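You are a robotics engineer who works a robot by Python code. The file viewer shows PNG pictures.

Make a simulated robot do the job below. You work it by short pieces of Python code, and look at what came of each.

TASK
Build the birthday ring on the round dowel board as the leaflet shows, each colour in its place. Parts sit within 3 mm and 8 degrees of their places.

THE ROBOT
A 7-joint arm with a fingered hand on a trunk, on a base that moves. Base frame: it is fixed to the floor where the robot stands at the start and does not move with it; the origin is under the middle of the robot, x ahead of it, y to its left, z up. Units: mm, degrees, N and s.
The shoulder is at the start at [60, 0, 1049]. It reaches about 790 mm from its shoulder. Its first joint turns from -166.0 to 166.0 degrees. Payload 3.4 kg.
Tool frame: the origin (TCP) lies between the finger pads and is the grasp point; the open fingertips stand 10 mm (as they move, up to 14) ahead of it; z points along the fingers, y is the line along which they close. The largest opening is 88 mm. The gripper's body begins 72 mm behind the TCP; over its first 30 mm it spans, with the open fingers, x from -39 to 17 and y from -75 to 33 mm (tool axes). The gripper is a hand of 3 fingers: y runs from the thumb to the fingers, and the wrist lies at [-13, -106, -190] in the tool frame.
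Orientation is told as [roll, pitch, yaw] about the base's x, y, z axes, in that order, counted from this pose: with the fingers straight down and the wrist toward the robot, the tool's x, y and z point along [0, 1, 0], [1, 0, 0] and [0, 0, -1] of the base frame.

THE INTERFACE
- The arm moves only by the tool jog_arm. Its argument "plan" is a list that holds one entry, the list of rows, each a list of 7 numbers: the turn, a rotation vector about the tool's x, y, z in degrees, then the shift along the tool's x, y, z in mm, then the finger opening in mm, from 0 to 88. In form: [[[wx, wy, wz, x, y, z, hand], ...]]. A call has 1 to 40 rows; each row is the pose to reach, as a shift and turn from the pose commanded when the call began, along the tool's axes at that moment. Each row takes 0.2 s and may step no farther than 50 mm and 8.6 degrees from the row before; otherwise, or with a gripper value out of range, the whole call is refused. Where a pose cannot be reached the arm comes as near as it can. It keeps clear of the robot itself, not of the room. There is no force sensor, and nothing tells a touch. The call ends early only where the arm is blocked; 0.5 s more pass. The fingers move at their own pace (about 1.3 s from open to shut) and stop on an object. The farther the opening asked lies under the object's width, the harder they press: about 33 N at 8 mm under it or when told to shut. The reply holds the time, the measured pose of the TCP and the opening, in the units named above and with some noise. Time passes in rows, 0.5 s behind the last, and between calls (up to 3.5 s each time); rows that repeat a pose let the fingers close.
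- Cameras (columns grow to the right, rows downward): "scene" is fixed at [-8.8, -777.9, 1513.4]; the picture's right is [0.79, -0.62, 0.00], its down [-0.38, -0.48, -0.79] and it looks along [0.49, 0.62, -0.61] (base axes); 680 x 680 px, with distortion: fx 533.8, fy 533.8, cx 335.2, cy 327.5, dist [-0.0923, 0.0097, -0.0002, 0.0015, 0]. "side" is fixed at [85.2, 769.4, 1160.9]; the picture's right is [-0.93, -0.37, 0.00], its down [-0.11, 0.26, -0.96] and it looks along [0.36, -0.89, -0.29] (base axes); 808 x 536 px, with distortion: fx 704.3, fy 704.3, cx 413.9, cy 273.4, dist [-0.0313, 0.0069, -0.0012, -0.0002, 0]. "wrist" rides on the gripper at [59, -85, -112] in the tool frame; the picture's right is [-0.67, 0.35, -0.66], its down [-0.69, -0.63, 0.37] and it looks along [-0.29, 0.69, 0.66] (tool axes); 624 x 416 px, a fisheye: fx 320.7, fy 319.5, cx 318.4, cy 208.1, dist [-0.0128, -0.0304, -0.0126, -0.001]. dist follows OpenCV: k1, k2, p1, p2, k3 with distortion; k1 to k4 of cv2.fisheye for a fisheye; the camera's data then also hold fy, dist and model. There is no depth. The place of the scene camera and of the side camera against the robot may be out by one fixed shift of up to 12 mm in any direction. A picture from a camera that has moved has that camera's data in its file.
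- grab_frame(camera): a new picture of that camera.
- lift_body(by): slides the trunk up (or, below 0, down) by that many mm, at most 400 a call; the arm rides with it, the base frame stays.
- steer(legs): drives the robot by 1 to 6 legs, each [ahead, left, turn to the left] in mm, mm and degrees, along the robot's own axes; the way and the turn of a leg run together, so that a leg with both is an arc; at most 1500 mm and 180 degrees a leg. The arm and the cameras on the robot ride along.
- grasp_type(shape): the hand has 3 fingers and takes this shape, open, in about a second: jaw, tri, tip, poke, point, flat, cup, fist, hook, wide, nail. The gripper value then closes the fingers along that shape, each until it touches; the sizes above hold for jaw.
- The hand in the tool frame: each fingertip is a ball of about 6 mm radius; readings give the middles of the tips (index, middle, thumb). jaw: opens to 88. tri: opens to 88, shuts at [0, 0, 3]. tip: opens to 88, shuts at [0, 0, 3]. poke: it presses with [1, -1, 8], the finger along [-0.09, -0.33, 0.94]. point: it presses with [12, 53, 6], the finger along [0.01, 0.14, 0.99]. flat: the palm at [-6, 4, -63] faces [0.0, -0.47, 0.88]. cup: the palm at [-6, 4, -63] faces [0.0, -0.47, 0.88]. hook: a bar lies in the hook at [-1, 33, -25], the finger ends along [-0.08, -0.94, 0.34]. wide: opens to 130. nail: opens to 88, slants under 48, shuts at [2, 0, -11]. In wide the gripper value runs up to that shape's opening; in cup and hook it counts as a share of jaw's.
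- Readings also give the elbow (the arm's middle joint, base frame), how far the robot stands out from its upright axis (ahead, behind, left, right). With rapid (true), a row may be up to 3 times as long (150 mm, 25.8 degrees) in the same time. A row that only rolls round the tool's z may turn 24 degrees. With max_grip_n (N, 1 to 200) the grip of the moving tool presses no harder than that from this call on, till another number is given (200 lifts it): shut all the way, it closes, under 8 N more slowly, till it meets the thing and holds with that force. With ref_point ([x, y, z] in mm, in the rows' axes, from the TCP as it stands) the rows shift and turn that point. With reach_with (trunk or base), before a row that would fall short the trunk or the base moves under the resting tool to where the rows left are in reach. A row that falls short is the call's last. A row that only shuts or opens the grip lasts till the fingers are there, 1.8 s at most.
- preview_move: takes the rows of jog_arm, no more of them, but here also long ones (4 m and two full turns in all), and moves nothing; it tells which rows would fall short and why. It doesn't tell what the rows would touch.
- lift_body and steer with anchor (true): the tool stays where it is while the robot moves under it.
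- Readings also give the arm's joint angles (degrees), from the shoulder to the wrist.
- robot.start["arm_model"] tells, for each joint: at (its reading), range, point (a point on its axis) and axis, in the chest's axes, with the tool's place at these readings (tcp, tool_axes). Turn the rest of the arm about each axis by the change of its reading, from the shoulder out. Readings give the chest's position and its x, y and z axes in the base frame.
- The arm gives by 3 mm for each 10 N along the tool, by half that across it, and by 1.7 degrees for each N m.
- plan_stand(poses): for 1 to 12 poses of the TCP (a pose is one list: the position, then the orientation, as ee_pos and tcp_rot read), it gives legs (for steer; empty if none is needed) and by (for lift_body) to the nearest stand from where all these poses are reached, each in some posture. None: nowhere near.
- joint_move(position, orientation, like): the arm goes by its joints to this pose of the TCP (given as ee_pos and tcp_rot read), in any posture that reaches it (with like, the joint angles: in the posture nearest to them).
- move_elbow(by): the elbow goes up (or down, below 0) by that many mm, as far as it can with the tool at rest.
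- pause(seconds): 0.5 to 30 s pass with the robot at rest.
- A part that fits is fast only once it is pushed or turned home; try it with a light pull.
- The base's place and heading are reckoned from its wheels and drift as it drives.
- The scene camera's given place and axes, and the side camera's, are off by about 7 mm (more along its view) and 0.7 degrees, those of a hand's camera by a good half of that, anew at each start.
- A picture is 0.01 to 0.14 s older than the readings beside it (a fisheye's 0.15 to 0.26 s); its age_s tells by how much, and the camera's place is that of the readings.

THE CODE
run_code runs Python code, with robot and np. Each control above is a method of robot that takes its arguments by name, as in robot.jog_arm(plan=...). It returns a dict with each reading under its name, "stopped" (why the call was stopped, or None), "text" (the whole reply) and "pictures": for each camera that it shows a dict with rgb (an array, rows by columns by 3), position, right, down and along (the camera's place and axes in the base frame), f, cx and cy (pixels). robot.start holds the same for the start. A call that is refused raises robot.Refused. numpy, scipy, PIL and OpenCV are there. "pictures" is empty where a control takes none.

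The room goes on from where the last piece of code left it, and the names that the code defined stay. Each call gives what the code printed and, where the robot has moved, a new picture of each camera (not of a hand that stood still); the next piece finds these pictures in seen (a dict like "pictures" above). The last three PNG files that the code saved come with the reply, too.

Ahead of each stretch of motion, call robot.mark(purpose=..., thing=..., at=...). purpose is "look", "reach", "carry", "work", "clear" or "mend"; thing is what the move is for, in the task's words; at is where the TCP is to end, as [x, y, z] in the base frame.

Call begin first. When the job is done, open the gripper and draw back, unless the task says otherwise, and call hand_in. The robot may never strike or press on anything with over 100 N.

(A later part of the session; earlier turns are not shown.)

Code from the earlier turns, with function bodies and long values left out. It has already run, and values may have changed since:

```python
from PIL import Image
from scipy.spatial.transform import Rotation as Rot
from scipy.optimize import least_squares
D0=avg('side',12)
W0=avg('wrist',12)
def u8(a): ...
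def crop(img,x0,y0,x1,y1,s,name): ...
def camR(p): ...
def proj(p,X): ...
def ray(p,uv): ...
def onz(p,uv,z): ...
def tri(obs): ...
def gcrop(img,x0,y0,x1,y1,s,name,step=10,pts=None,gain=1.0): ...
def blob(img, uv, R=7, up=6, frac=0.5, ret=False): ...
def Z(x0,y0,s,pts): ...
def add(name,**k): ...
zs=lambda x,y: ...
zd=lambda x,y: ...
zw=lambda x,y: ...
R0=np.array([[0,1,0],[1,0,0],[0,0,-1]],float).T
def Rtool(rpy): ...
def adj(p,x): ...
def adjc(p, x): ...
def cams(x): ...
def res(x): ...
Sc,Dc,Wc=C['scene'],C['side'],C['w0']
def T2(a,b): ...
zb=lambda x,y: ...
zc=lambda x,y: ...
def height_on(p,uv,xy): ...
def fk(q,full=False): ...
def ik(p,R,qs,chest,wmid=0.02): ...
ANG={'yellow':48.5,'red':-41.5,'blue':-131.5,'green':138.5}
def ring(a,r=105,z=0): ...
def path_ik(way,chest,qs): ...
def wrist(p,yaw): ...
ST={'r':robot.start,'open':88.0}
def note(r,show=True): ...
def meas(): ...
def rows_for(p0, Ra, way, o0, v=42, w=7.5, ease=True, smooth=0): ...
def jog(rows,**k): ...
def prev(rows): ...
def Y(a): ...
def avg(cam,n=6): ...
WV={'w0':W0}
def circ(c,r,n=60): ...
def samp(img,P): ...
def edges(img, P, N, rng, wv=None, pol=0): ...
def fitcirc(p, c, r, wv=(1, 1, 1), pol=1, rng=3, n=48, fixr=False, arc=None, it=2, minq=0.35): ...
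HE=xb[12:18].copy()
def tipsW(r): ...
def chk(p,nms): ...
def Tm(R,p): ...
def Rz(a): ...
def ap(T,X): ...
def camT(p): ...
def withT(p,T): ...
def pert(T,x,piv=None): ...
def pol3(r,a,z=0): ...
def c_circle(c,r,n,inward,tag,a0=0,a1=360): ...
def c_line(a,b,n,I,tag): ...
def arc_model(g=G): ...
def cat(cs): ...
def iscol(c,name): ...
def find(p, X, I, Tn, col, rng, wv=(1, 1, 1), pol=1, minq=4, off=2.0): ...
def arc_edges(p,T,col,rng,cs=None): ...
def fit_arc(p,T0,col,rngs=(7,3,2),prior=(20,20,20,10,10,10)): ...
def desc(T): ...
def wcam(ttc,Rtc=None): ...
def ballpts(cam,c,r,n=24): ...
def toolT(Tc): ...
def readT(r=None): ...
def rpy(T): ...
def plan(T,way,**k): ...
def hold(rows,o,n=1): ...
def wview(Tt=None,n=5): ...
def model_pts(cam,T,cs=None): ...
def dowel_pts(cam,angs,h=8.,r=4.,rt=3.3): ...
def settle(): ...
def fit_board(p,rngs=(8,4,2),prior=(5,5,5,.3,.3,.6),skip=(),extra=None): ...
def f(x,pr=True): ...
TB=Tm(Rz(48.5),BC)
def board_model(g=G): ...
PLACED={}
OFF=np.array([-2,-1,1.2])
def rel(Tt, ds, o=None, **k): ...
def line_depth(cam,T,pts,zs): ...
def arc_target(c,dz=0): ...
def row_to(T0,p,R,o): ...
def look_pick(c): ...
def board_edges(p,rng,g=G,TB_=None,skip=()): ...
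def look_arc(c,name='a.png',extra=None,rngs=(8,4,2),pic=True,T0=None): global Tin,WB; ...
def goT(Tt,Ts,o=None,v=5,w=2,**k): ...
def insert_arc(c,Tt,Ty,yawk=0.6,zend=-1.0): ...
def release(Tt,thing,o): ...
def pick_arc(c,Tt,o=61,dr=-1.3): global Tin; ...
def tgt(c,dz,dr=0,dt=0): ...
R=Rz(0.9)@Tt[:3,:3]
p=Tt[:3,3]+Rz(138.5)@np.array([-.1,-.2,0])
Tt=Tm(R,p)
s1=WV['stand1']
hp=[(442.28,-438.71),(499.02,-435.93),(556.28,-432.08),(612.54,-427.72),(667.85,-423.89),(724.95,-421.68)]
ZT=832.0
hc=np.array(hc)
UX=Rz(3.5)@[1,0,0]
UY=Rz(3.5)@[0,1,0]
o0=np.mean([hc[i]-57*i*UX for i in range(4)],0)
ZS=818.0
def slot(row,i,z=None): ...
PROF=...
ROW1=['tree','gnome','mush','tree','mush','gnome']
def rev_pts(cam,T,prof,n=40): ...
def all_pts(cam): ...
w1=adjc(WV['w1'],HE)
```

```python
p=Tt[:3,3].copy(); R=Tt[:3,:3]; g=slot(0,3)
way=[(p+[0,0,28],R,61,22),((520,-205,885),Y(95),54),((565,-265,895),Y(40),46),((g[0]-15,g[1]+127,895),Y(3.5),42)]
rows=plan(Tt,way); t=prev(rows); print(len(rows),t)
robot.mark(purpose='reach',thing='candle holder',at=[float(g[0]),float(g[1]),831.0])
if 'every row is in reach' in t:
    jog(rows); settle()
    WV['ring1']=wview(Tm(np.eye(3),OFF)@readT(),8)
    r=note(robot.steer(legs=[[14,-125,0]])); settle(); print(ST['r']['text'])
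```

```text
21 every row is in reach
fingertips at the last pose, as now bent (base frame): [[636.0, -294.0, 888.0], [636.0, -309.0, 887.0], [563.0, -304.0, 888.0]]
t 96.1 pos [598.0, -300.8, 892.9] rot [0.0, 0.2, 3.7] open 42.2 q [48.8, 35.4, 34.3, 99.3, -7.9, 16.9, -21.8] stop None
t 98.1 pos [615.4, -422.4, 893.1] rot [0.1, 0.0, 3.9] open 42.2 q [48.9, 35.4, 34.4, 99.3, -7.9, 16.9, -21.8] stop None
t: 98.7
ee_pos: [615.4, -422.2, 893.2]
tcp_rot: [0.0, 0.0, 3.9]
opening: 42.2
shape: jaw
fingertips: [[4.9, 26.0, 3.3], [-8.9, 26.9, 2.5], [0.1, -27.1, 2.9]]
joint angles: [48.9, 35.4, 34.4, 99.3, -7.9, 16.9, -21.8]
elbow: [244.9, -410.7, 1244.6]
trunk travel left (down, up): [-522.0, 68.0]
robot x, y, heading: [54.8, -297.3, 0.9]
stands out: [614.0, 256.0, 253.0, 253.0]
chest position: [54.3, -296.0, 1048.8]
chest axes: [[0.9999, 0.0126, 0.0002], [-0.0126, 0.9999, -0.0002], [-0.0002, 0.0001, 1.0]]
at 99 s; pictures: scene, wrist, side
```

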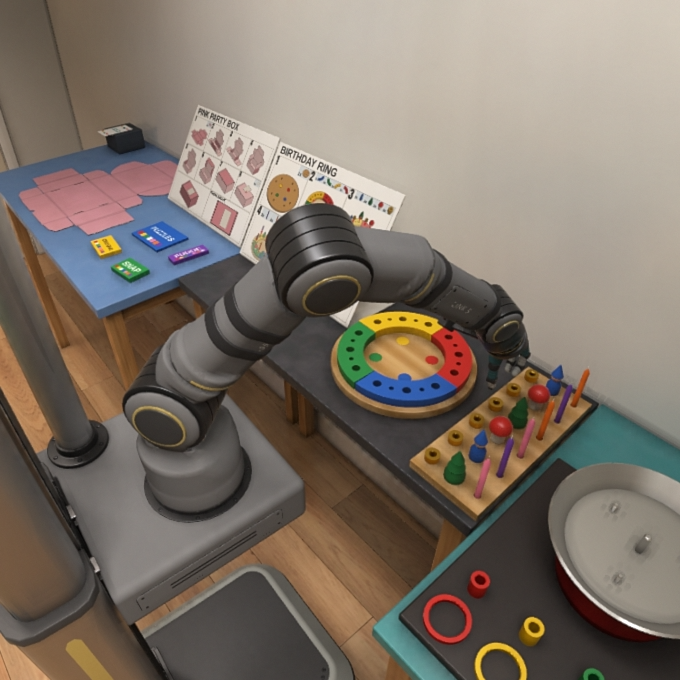

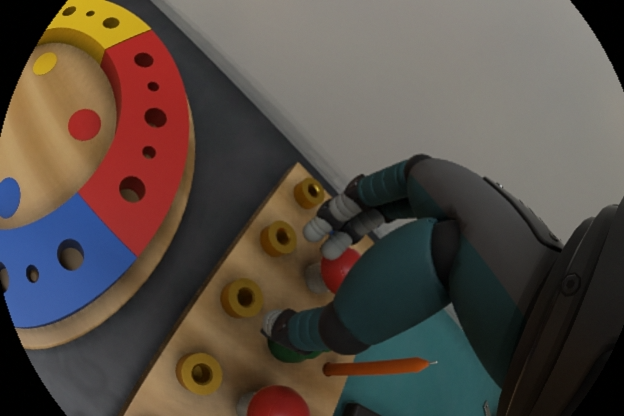

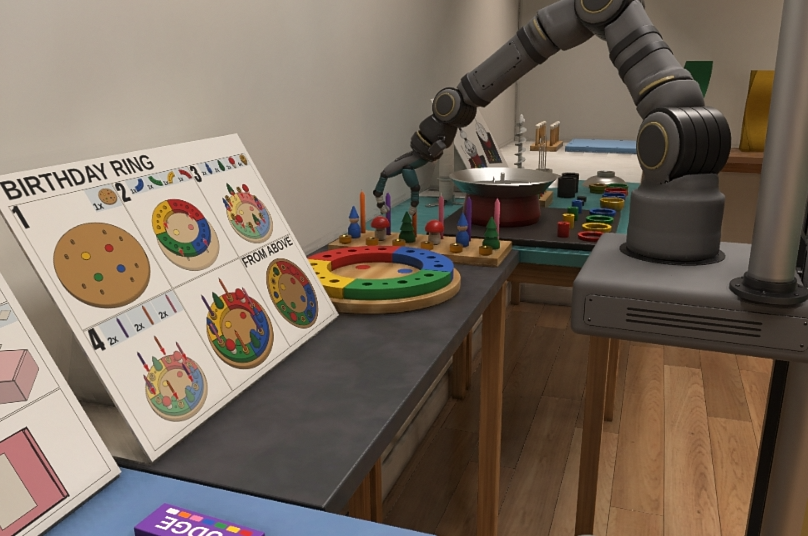

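```python
def fit_ring(p,rngs=(10,5,2,2),prior=(5,5,3,.25,.25,.6),update=False,play=(.25,.25,.25),mask=None):
    Tc0=camT(p); piv=toolT(Tc0)[:3,3]; x=np.zeros(18); X,_,_,tag=cat(board_model()); cols=list(PLACED)
    def arcT(x,i): 
        c=cols[i]; d=x[6+3*i:9+3*i]; return pert(PLACED[c],np.r_[d[0],d[1],0,0,0,d[2]],ap(PLACED[c],[101,0,0])[0])
    for rng in rngs:
        cam=withT(p,pert(Tc0,x[:6],piv)); E,N,ok=board_edges(cam,rng)
        if mask is not None: ok&=~mask(cam,E)
        A=[]
        for i,c in enumerate(cols):
            T=arcT(x,i); Xa,Ea,Na,ta=arc_edges(cam,T,c,rng)
            d=ap(T,Xa)-cam['position'] if len(Xa) else np.zeros((0,3)); k=(d@camR(cam)[2])/np.linalg.norm(d,axis=1)>.42
            k&=np.array([t[:3]!='end' for t in ta],bool)
            if mask is not None and len(Xa): k&=~mask(cam,Ea)
            A.append((Xa[k],Ea[k],Na[k]))
        def f(x):
            c=withT(p,pert(Tc0,x[:6],piv)); r=[((proj(c,ap(TB,X[ok]))-E[ok])*N[ok]).sum(1)/.4]
            for i,(Xa,Ea,Na) in enumerate(A):
                if len(Xa): r.append(((proj(c,ap(arcT(x,i),Xa))-Ea)*Na).sum(1)/.4)
            return np.concatenate(r+[x[:6]/np.array(prior),x[6:]/np.tile(play,4)])
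        s=least_squares(f,x,loss='cauchy',f_scale=max(1,rng-2)); x=s.x
    e=s.fun[:-18]*.4; cur={c:arcT(x,i) for i,c in enumerate(cols)}
    if update: PLACED.update(cur)
    return withT(p,pert(Tc0,x[:6],piv)),cur,dict(x=np.round(x[:6],2),n=[int(ok.sum())]+[len(a[0]) for a in A],inl=round(float((abs(e)<.6).mean()),2),med=round(float(np.median(abs(e))),2),arcs=np.round(x[6:],2))
c1,_,info=fit_ring(WV['ring1'],update=True,play=(.5,.5,.5)); print(info)
w=wview(Tm(np.eye(3),OFF)@readT(),8); wb,cur,info=fit_ring(w,rngs=(14,8,4,2,2),update=True); print(info)
Tt=toolT(camT(wb)); print(Tt[:3,3],rpy(Tt),Tt[:3,3]-readT()[:3,3])
for i in range(2,6):
    print(i,slot(0,i,ZT),fitcirc(wb,slot(0,i,ZT),12.5,wv=None,rng=3,it=3))
gcrop(wb['rgb'],140,140,460,416,4,'a.png',gain=1.4,pts=all_pts(wb))
gcrop(c1['rgb'],0,0,480,416,3,'b.png',pts=np.vstack([model_pts(c1,T) for T in PLACED.values()]))
```

```text
{'x': array([ 1.24,  0.02, -0.13,  0.15,  0.09, -0.01]), 'n': [160, 256, 215, 109, 67], 'inl': 1.0, 'med': 0.09, 'arcs': array([ 0.32,  0.29, -0.28, -0.62,  0.24,  0.06,  0.07, -0.6 ,  0.49, -0.03, -0.21, -0.98])}
{'x': array([-0.89, -2.66, -0.53,  0.12,  0.14,  0.08]), 'n': [144, 93, 255, 102, 0], 'inl': 0.99, 'med': 0.1, 'arcs': array([ 0.01, -0.06,  0.12,  0.24, -0.02, -0.03,  0.16, -0.08,  0.11,  0.  ,  0.  ,  0.  ])}
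[ 612.51 -425.86  893.87] [0.13 0.13 3.98] [-2.89 -3.66  0.67]
2 [ 555.28 -433.03  832.  ] (array([ 555.82, -433.28,  832.  ]), np.float64(12.47275677170882), 0.06812308084907684, 1.0)
3 [ 612.17 -429.55  832.  ] (array([ 612.57, -428.59,  832.  ]), np.float64(12.440555287423122), 0.09013571708488659, 0.9791666666666666)
4 [ 669.07 -426.07  832.  ] (array([ 667.87, -424.78,  832.  ]), np.float64(12.420415191974582), 0.1498398955949745, 0.9791666666666666)
5 [ 725.96 -422.59  832.  ] (array([ 725.76, -422.58,  832.  ]), np.float64(12.518773114836296), 0.19458695446349786, 0.5833333333333334)
at 99 s; pictures: a.png, b.png
```

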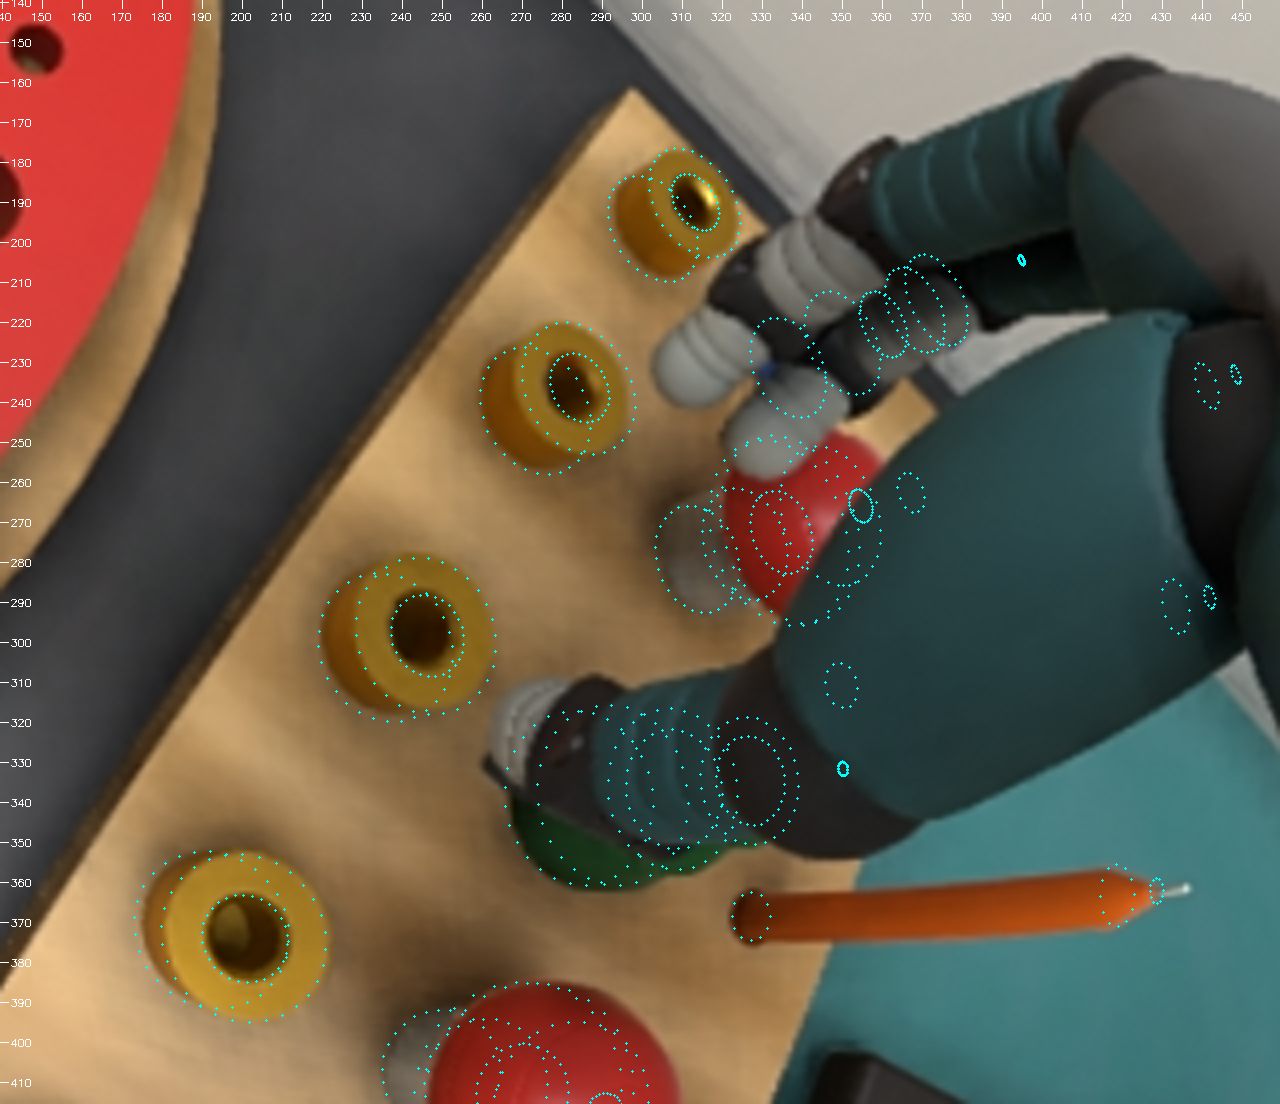

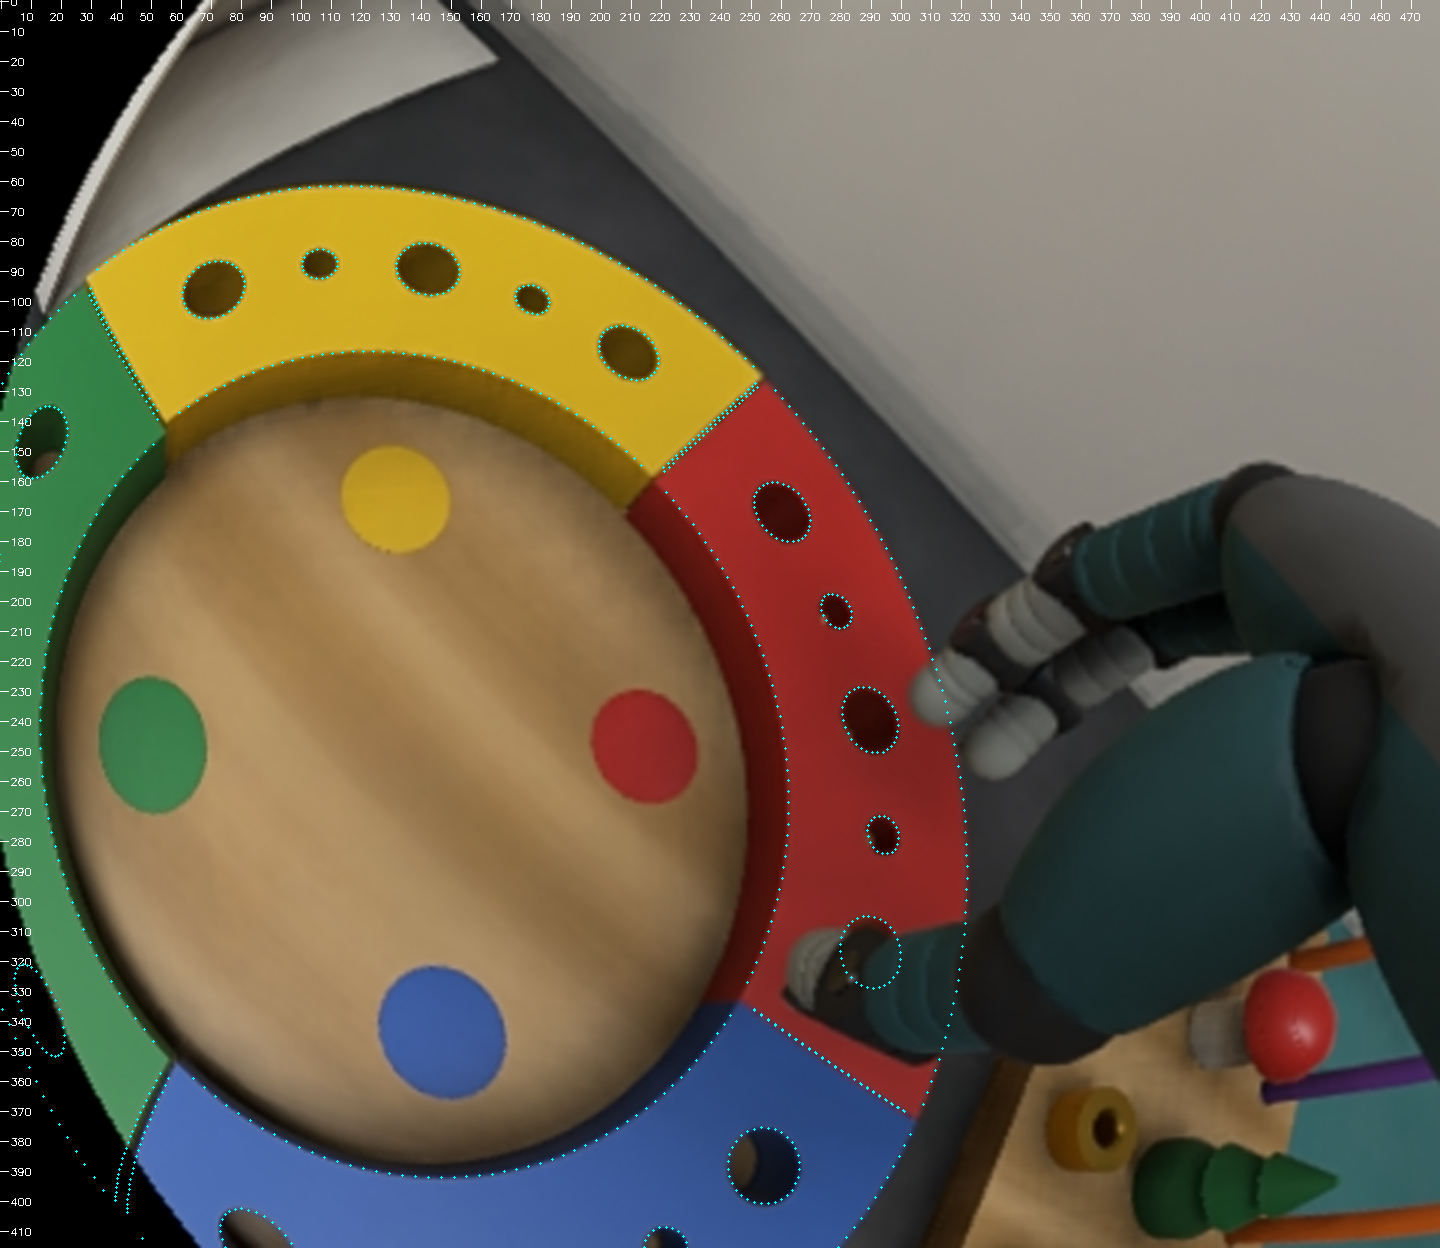

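```python
OFF=Tt[:3,3]-readT()[:3,3]
HC={0:hc[0],1:hc[1],2:np.array([555.7,-433.35,832]),3:np.array([612.5,-428.7,832]),4:np.array([667.9,-424.8,832]),5:np.array([725.8,-422.6,832])}
def locate(n=5,rngs=(10,5,2,2),update=False,show=True):
    global WB,CUR,OFF
    w=wview(Tm(np.eye(3),OFF)@readT(),n); WB,CUR,info=fit_ring(w,rngs=rngs,update=update)
    Tt=toolT(camT(WB))
    if show: print('loc',Tt[:3,3],rpy(Tt),'x',info['x'],info['n'],info['inl'],info['med'])
    return Tt
g=HC[3]+1.3*UY+[0,0,-1.0]; Rg=Y(3.5)
jog(plan(Tt,[(g+[0,0,25],Rg,42,25),(g,Rg,42,12)])); settle()
Tt=locate(); print(g,Tt[:3,3]-g)
print(fitcirc(WB,HC[3],12.5,wv=None,rng=3,it=3))
PROF['holder']=[(2,12.5),(14,12.5),(14,6.5)]
gcrop(WB['rgb'],200,180,400,380,5,'a.png',gain=1.4,pts=rev_pts(WB,Tm(np.eye(3),HC[3]-[0,0,14]),PROF['holder']))
```

```text
t 100.9 pos [614.3, -425.3, 831.2] rot [-0.1, 0.1, 3.4] open 42.2 q [45.4, 43.3, 29.7, 99.2, -10.0, 8.8, -22.1] stop None
loc [ 613.02 -428.53  832.59] [ 0.   -0.04  3.52] x [ 1.61  0.43  0.63  0.11 -0.13  0.12] [91, 0, 198, 77, 0] 0.99 0.11
[ 612.42 -427.4   831.  ] [ 0.6  -1.13  1.59]
(array([ 612.81, -428.54,  832.  ]), np.float64(12.478801133219584), 0.12591596491578022, 0.8958333333333334)
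at 101 s; pictures: scene, wrist, side, a.png
```

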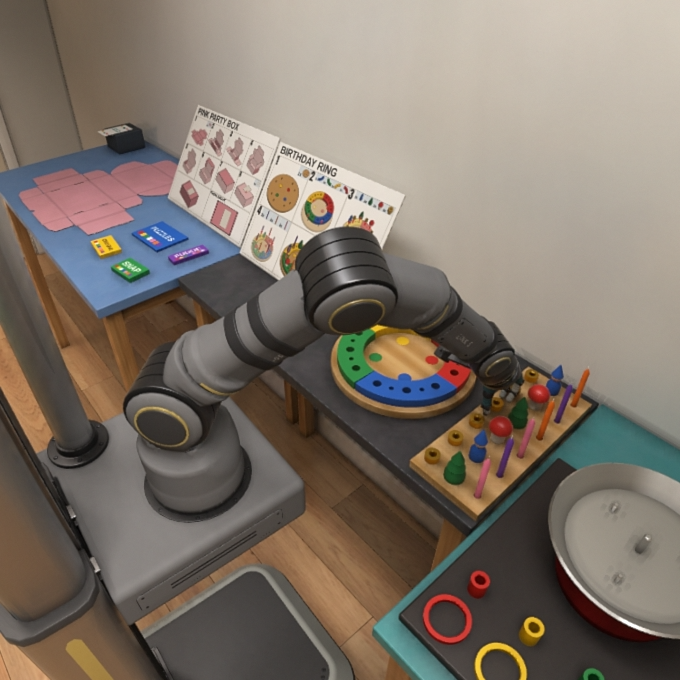

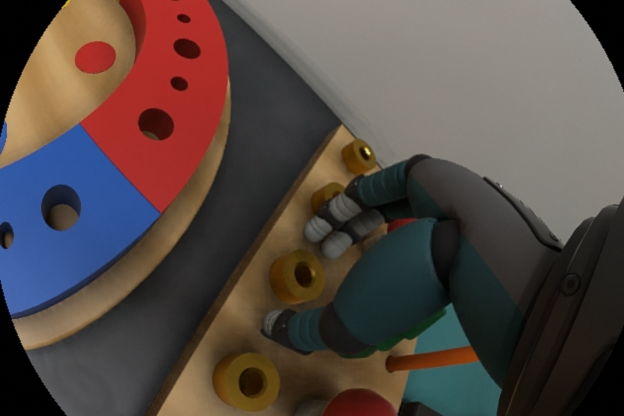

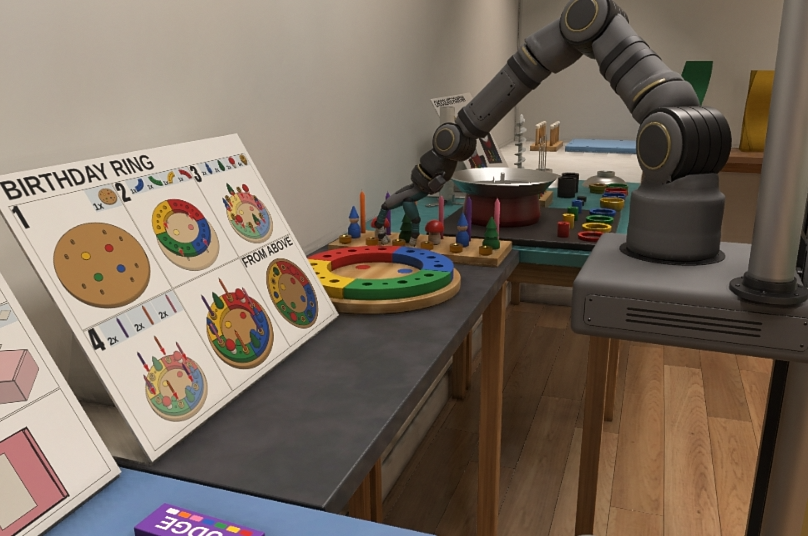

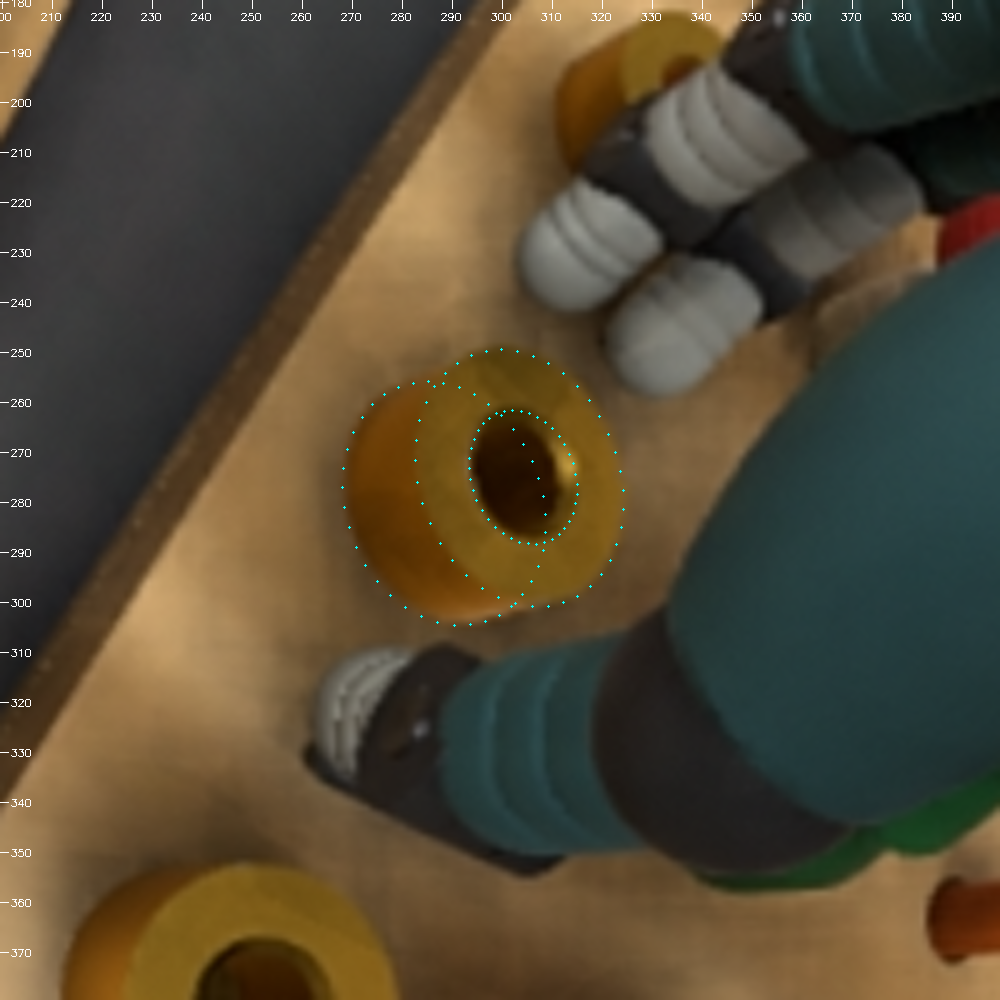

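```python
g=np.array([612.8,-428.5,830.4])+1.3*UY
r=jog([row_to(Tt,g,Rg,36),row_to(Tt,g,Rg,0)],max_grip_n=14); print(r['fingertips'])
w=wview(Tm(Rg,g)); a1=gcrop(w['rgb'],230,200,380,350,5,None,gain=1.4)
robot.mark(purpose='carry',thing='candle holder',at=[*map(float,ring(-71.5,z=850))])
Tg=Tm(Rg,g)
r=jog([row_to(Tg,g+[0,0,z],Rg,0) for z in(3,9,17,27,38,46,49)]); settle(); print(r['fingertips'])
Tt=locate()
a2=gcrop(WB['rgb'],230,200,380,350,5,None,gain=1.4); Image.fromarray(np.hstack([a1,a2])).save('a.png')
D_=avg('side',10); c=proj(Dc,Tt[:3,3])[0].astype(int); gcrop(D_['rgb'],c[0]-35,c[1]-30,c[0]+35,c[1]+30,14,'b.png',gain=1.4)
```

```text
t 103.2 pos [615.6, -424.1, 829.1] rot [-0.1, 0.1, 3.4] open 17.7 q [45.1, 43.4, 29.4, 99.4, -10.0, 8.4, -21.9] stop None
[[5.3, 15.0, 3.1], [-8.8, 16.3, 3.4], [-0.5, -14.3, 2.5]]
t 105.0 pos [615.5, -423.7, 875.9] rot [-0.1, 0.0, 3.4] open 18.0 q [47.3, 37.1, 32.5, 99.6, -8.2, 14.5, -21.4] stop None
[[5.2, 13.9, 3.4], [-9.9, 14.3, 3.3], [0.9, -14.7, 2.2]]
loc [ 613.33 -426.08  877.98] [0.14 0.07 3.47] x [ 0.62  1.18  1.51  0.24 -0.02  0.07] [127, 61, 255, 98, 0] 0.99 0.1
at 105 s; pictures: scene, wrist, side, a.png, b.png
```

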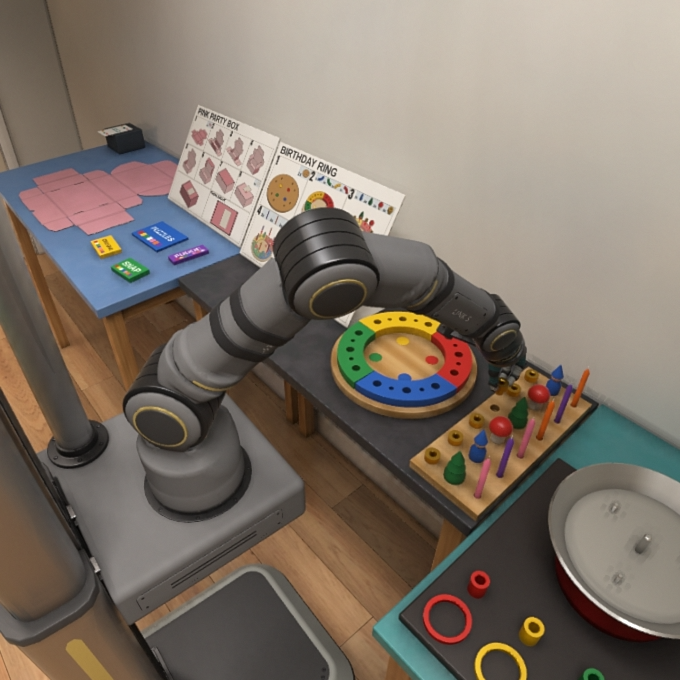

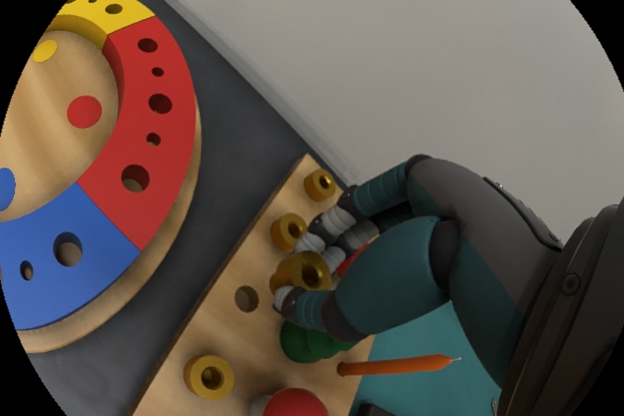

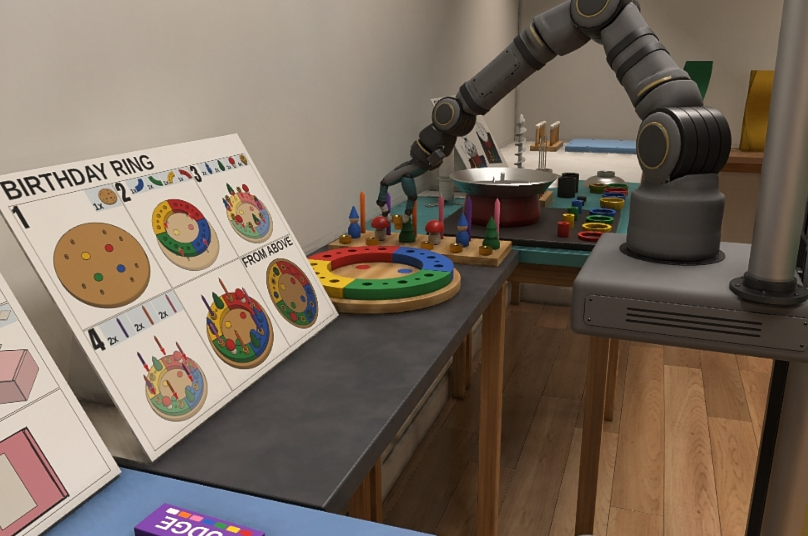

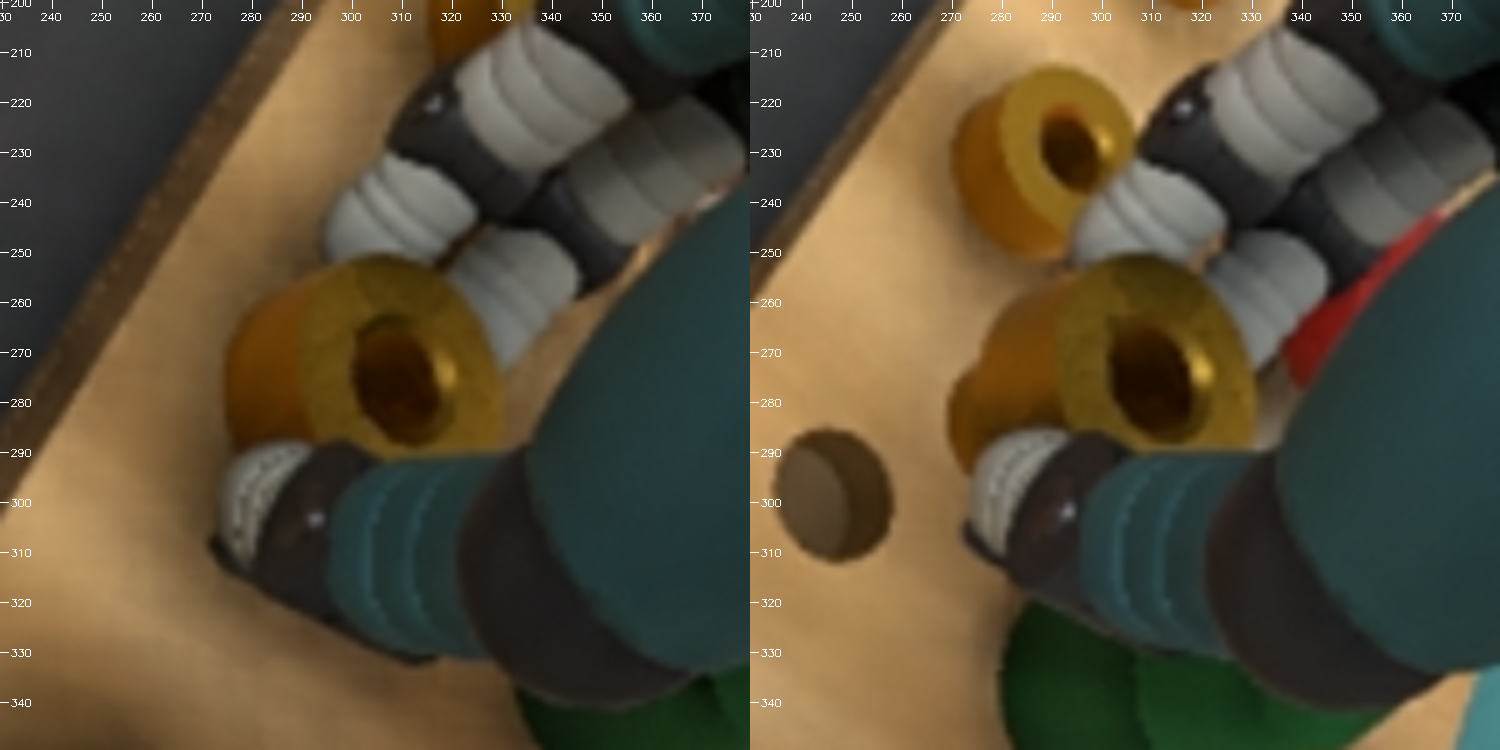

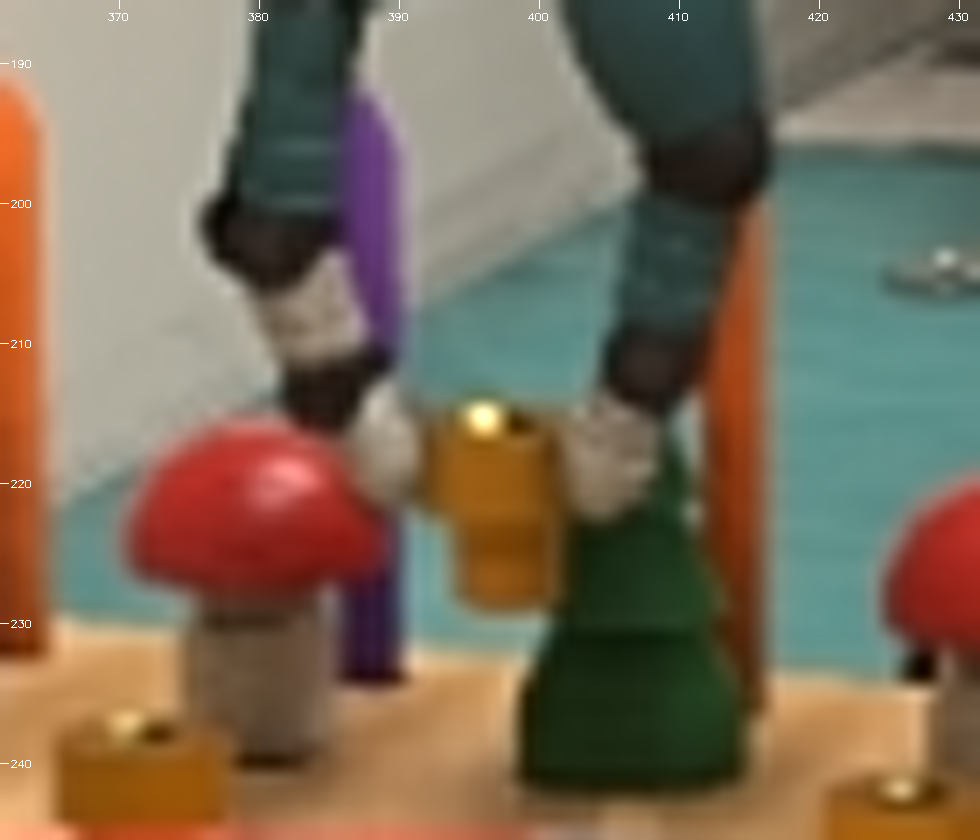

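```python
def partcol(c,kind):
    c=np.asarray(c,float)+1; r,g,b=c[...,0],c[...,1],c[...,2]
    if kind=='holder': return (b<.36*r)&(g>.35*r)&(g<.95*r)&(r>25)
    if kind=='gnome': return ((r<.62*b)&(g<.78*b)&(b>22))
    if kind=='tree': return (r<.7*g)&(b<.72*g)&(g>14)
    if kind=='mush': return (g<.45*r)&(b<.5*r)&(r>40)
    if kind=='orange': return (g>.25*r)&(g<.58*r)&(b<.3*r)&(r>40)
    if kind=='pink': return (g>.3*r)&(g<.66*r)&(b>.42*r)&(b<.85*r)&(b>g)&(r>50)
    if kind=='purple': return (g<.68*r)&(b>1.05*r)&(r>18)
    return np.ones(r.shape,bool)
def radius_at(prof,z):
    out=np.zeros_like(z)
    for (z0,r0),(z1,r1) in zip(prof[:-1],prof[1:]):
        if z1>z0:
            k=(z>=z0)&(z<=z1); out[k]=np.maximum(out[k],r0+(r1-r0)*(z[k]-z0)/(z1-z0))
    return out
def rev_samples(prof,c,rims,dens=1.0,skipseg=()):
    # c: camera place in the part's frame. Returns points, inward vectors, tangents, tags
    X=[];I=[];Tn=[];tag=[]; rc=np.hypot(c[0],c[1]); ac=np.degrees(np.arctan2(c[1],c[0]))
    for i,sgn in rims:
        z,r=prof[i]; a=np.linspace(0,360,max(12,int(r*5*dens)),endpoint=False); U=pol3(1,a)
        X.append(U*r+[0,0,z]); I.append(-U*sgn); Tn.append(np.cross([0,0,1],U)); tag+=['r%d'%i]*len(a)
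    for i,((z0,r0),(z1,r1)) in enumerate(zip(prof[:-1],prof[1:])):
        if z1-z0<2 or i in skipseg: continue
        k=(r1-r0)/(z1-z0); cs=(r0+k*(c[2]-z0))/rc
        if abs(cs)>=1: continue
        n=max(3,int((z1-z0)*.8*dens)); t=np.linspace(.08,.92,n)
        for s in(1,-1):
            U=pol3(1,np.array([ac+s*np.degrees(np.arccos(cs))]))[0]; d=U*k+[0,0,1]; d/=np.linalg.norm(d)
            X.append(np.outer(r0+(r1-r0)*t,U)+np.outer(z0+(z1-z0)*t,[0,0,1])); I.append(np.tile(-U,(n,1))); Tn.append(np.tile(d,(n,1))); tag+=['s%d'%i]*n
    X,I,Tn,tag=np.vstack(X),np.vstack(I),np.vstack(Tn),np.array(tag)
    d=c-X; d/=np.linalg.norm(d,axis=1)[:,None]; ts=np.arange(.5,70,.7); Q=X[:,None,:]+ts[None,:,None]*d[:,None,:]
    hid=(np.hypot(Q[...,0],Q[...,1])<radius_at(prof,Q[...,2])-.12).any(1)
    return X[~hid],I[~hid],Tn[~hid],tag[~hid]
MOD={'holder':dict(prof=[(-14,7.5),(0,7.5),(0,12.5),(12,12.5),(12,6.5)],rims=[(0,1),(2,1),(3,1),(4,-1)])}
def rev_edges(p,T,kind,rng,col=None,m=None):
    m=m or MOD[kind]; c=ap(np.linalg.inv(T),p['position'])[0]; X,I,Tn,tag=rev_samples(m['prof'],c,m['rims'],skipseg=m.get('skip',()))
    E,N,ok=find(p,ap(T,X),I@T[:3,:3].T,Tn@T[:3,:3].T,'any',rng,None,0,minq=2.0)
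    ok&=partcol(samp(p['rgb'],(E+2*N)[:,None,:])[:,0],col or kind)
    return X[ok],E[ok],N[ok],tag[ok]
def fit_rev(p,T0,kind,col=None,rngs=(5,3,2,2),prior=(3,3,1,4,4),zp=0,others=(),m=None):
    x=np.zeros(5); piv=ap(T0,[0,0,zp])[0]; mk=lambda x:pert(T0,np.r_[x,0],piv)
    for rng in rngs:
        D=[(q,)+rev_edges(q,mk(x),kind,rng if q is p else 1.5,col,m)+(sg,) for q,sg in [(p,.4)]+list(others)]
        f=lambda x:np.concatenate([((proj(q,ap(mk(x),X))-E)*N).sum(1)/sg for q,X,E,N,tag,sg in D if len(X)]+[x/np.array(prior)])
        s=least_squares(f,x,loss='cauchy',f_scale=max(1,rng-2)); x=s.x
    tag=D[0][4]; e=s.fun[:len(tag)]*.4
    return mk(x),dict(x=np.round(x,2),n=len(e),inl=int((abs(e)<.6).sum()),bias={t:(int((tag==t).sum()),round(float(np.median(e[tag==t])),2)) for t in np.unique(tag).tolist()},E=D[0][2])
def rev_outline(p,T,kind):
    m=MOD[kind]; X=rev_samples(m['prof'],ap(np.linalg.inv(T),p['position'])[0],m['rims'])[0]; return proj(p,ap(T,X))
def tilt(T): return np.degrees(T[:2,2])
T0=Tm(np.eye(3),Tt[:3,3]-1.3*UY+[0,0,1.6-12])
To,info=fit_rev(WB,T0,'holder',zp=8); E=info.pop('E'); print(info,To[:3,3],tilt(To))
Tin=np.linalg.inv(Tt)@To; print(ap(Tin,[[0,0,12],[0,0,-14]]))
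a1=gcrop(WB['rgb'],255,235,345,310,10,None,gain=1.5,pts=rev_outline(WB,To,'holder'))
Dn=withT(D_,camT(Dc)); c=proj(Dc,Tt[:3,3])[0].astype(int)
a2=gcrop(D_['rgb'],c[0]-15,c[1]-10,c[0]+15,c[1]+15,30,None,gain=1.4,pts=rev_outline(Dn,To,'holder'))
Image.fromarray(np.hstack([a1,a2])).save('a.png')
print('stand hole',fitcirc(WB,slot(0,3,818),8,rng=4,it=3))
```

```text
{'x': array([ 1.86, -1.76, -1.43, -0.13,  0.4 ]), 'n': 103, 'inl': 86, 'bias': {'r0': (12, -0.16), 'r2': (14, 0.47), 'r3': (42, -0.1), 'r4': (25, 0.08), 's0': (1, 1.02), 's2': (9, 0.27)}} [ 615.21 -429.16  866.15] [0.4  0.13]
[[-3.16  1.77 -0.18]
 [-3.27  1.62 25.82]]
stand hole (array([ 612.02, -429.12,  818.  ]), np.float64(8.490744276767444), 0.09331895564999165, 1.0)
at 105 s; pictures: a.png
```

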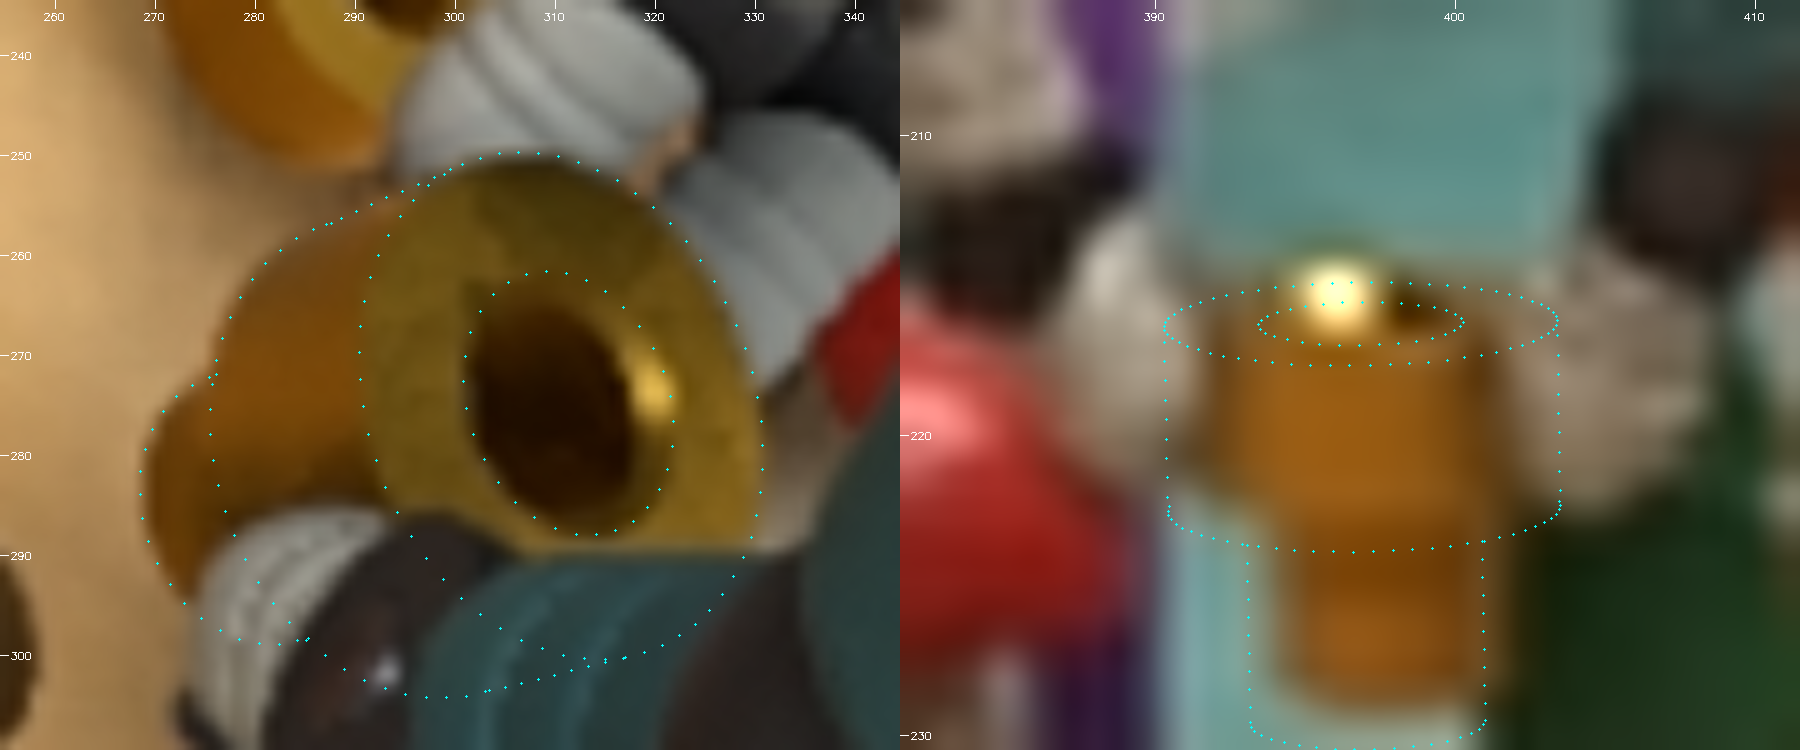

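```python
MOD['holder']=dict(prof=[(-13.5,6.3),(-12.3,7.3),(0,7.3),(0,12.5),(12,12.5),(12,6.5)],rims=[(0,1),(1,1),(3,1),(4,1),(5,-1)])
def fit_rev(p,T0,kind,col=None,rngs=(5,3,2,2),prior=(3,3,1,4,4),zp=0,others=(),m=None,sb=.3):
    x=np.zeros(6); piv=ap(T0,[0,0,zp])[0]; mk=lambda x:pert(T0,np.r_[x[:5],0],piv)
    for rng in rngs:
        D=[(q,)+rev_edges(q,mk(x),kind,rng if q is p else 1.5,col,m)+(sg,) for q,sg in [(p,.4)]+list(others)]
        f=lambda x:np.concatenate([(((proj(q,ap(mk(x),X))-E)*N).sum(1)+x[5]*(q is p))/sg for q,X,E,N,tag,sg in D if len(X)])
        sc=max(1,rng-2); pr=np.r_[prior,sb]
        def g(x):
            r=f(x); return np.r_[np.sign(r)*sc*np.sqrt(np.log1p((r/sc)**2))*.5,x/pr]
        s=least_squares(g,x); x=s.x
    tag=D[0][4]; e=f(x)[:len(tag)]*.4
    return mk(x),dict(x=np.round(x,2),n=len(e),inl=int((abs(e)<.6).sum()),bias={t:(int((tag==t).sum()),round(float(np.median(e[tag==t])),2)) for t in np.unique(tag).tolist()})
RTU=R0.T  # an upright part in the tool's axes (any turn about its axis)
def grip_xy(r,rad):
    f=np.array(r['fingertips']); xm=(f[0,0]+f[1,0])/2; h=(f[0,0]-f[1,0])/2; yf=(f[0,1]+f[1,1])/2; yt=f[2,1]
    d=yf-yt; R_=(d*d+h*h)/(2*d); return np.array([xm,yt+R_])
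def inhand0(xy,zg,zp):  # the point zp of the part's axis lies at (xy, zg) of the tool
    return Tm(RTU,[xy[0],xy[1],zg+zp])
print(grip_xy(ST['r'],12.5))
Tin=inhand0(grip_xy(ST['r'],12.5),-1.6,12)
To,info=fit_rev(WB,Tt@Tin,'holder',zp=8,prior=(.8,.8,.5,4,4)); print(info,To[:3,3],tilt(To))
Tin=np.linalg.inv(Tt)@To; print(ap(Tin,[[0,0,12],[0,0,-13.5]]))
def hole(a,cur=None):
    cur=cur or PLACED
    for c in ANG:
        d=(a-ANG[c]+180)%360-180
        if abs(d)<40: return ap(cur[c],pol3(105,np.array([d])))[0]
def place_T(h,dz,yaw,Tin,k=1.0):
    # tool pose that stands the part upright with its shoulder dz above h
    R=Y(yaw); ax=R@Tin[:3,2]; v=np.cross(ax,[0,0,1]); R=Rot.from_rotvec(v*k).as_matrix()@R
    return Tm(R,np.array(h)+[0,0,dz]-R@Tin[:3,3])
A=place_T(hole(-71.5),13.5+6,3.5,Tin); print(A[:3,3],rpy(A))
rows=plan(Tt,[(A[:3,3]+[2,-25,10],A[:3,:3],0,30),(A[:3,3],A[:3,:3],0,14)]); print(len(rows))
jog(rows); settle()
def look_part(kind,h,tip,zp,col=None,prior=(.5,.5,.3,3,3),name='a.png',box=(215,215,375,345),s=7):
    global Tin
    Tt=locate()
    To,info=fit_rev(WB,Tt@Tin,kind,col,zp=zp,prior=prior,rngs=(4,2,2)); Tin=np.linalg.inv(Tt)@To
    hh=hole(h,CUR) if np.isscalar(h) else np.array(h)
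    print('fit',info); print('tip-hole',ap(To,[0,0,tip])[0]-hh,'shoulder-hole',To[:3,3]-hh,'tilt',tilt(To),'in hand',ap(Tin,[0,0,zp])[0])
    if name: gcrop(WB['rgb'],*box,s,name,gain=1.4,pts=np.vstack([rev_outline(WB,To,kind),proj(WB,circ(hh,8 if np.isscalar(h) else 6.5,40))]))
    return Tt,To,hh
Tt,To,hh=look_part('holder',-71.5,-13.5,8)
```

```text
[-2.35  0.69]
{'x': array([-0.41,  0.02,  0.23,  1.09,  1.87, -0.14]), 'n': 104, 'inl': 90, 'bias': {'r0': (4, 0.31), 'r1': (11, 0.15), 'r3': (15, -0.15), 'r4': (40, 0.06), 'r5': (25, -0.26), 's3': (9, 0.1)}} [ 613.48 -428.19  867.81] [ 1.95 -1.22]
[[-2.39  0.41 -1.83]
 [-1.85 -0.39 23.66]]
[ 603.78 -332.19  868.41] [-1.2  -1.8   3.52]
6
t 107.1 pos [606.2, -331.7, 867.4] rot [-1.5, -1.9, 3.4] open 18.0 q [22.6, 28.6, 16.3, 110.8, -7.2, 3.3, -7.0] stop None
loc [ 603.01 -333.37  868.7 ] [-1.42 -1.62  3.49] x [-0.2   2.19  0.73  0.07  0.09 -0.01] [144, 220, 219, 120, 0] 1.0 0.09
fit {'x': array([ 0.07, -0.09,  0.04, -0.44, -0.35, -0.04]), 'n': 82, 'inl': 76, 'bias': {'r1': (2, 0.69), 'r3': (9, -0.09), 'r4': (41, -0.01), 'r5': (26, 0.03), 's3': (4, 0.01)}}
tip-hole [-0.46 -1.6   6.33] shoulder-hole [-0.5  -1.45 19.83] tilt [-0.17  0.67] in hand [-2.4   0.35  2.13]
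at 108 s; pictures: scene, wrist, side, a.png
```

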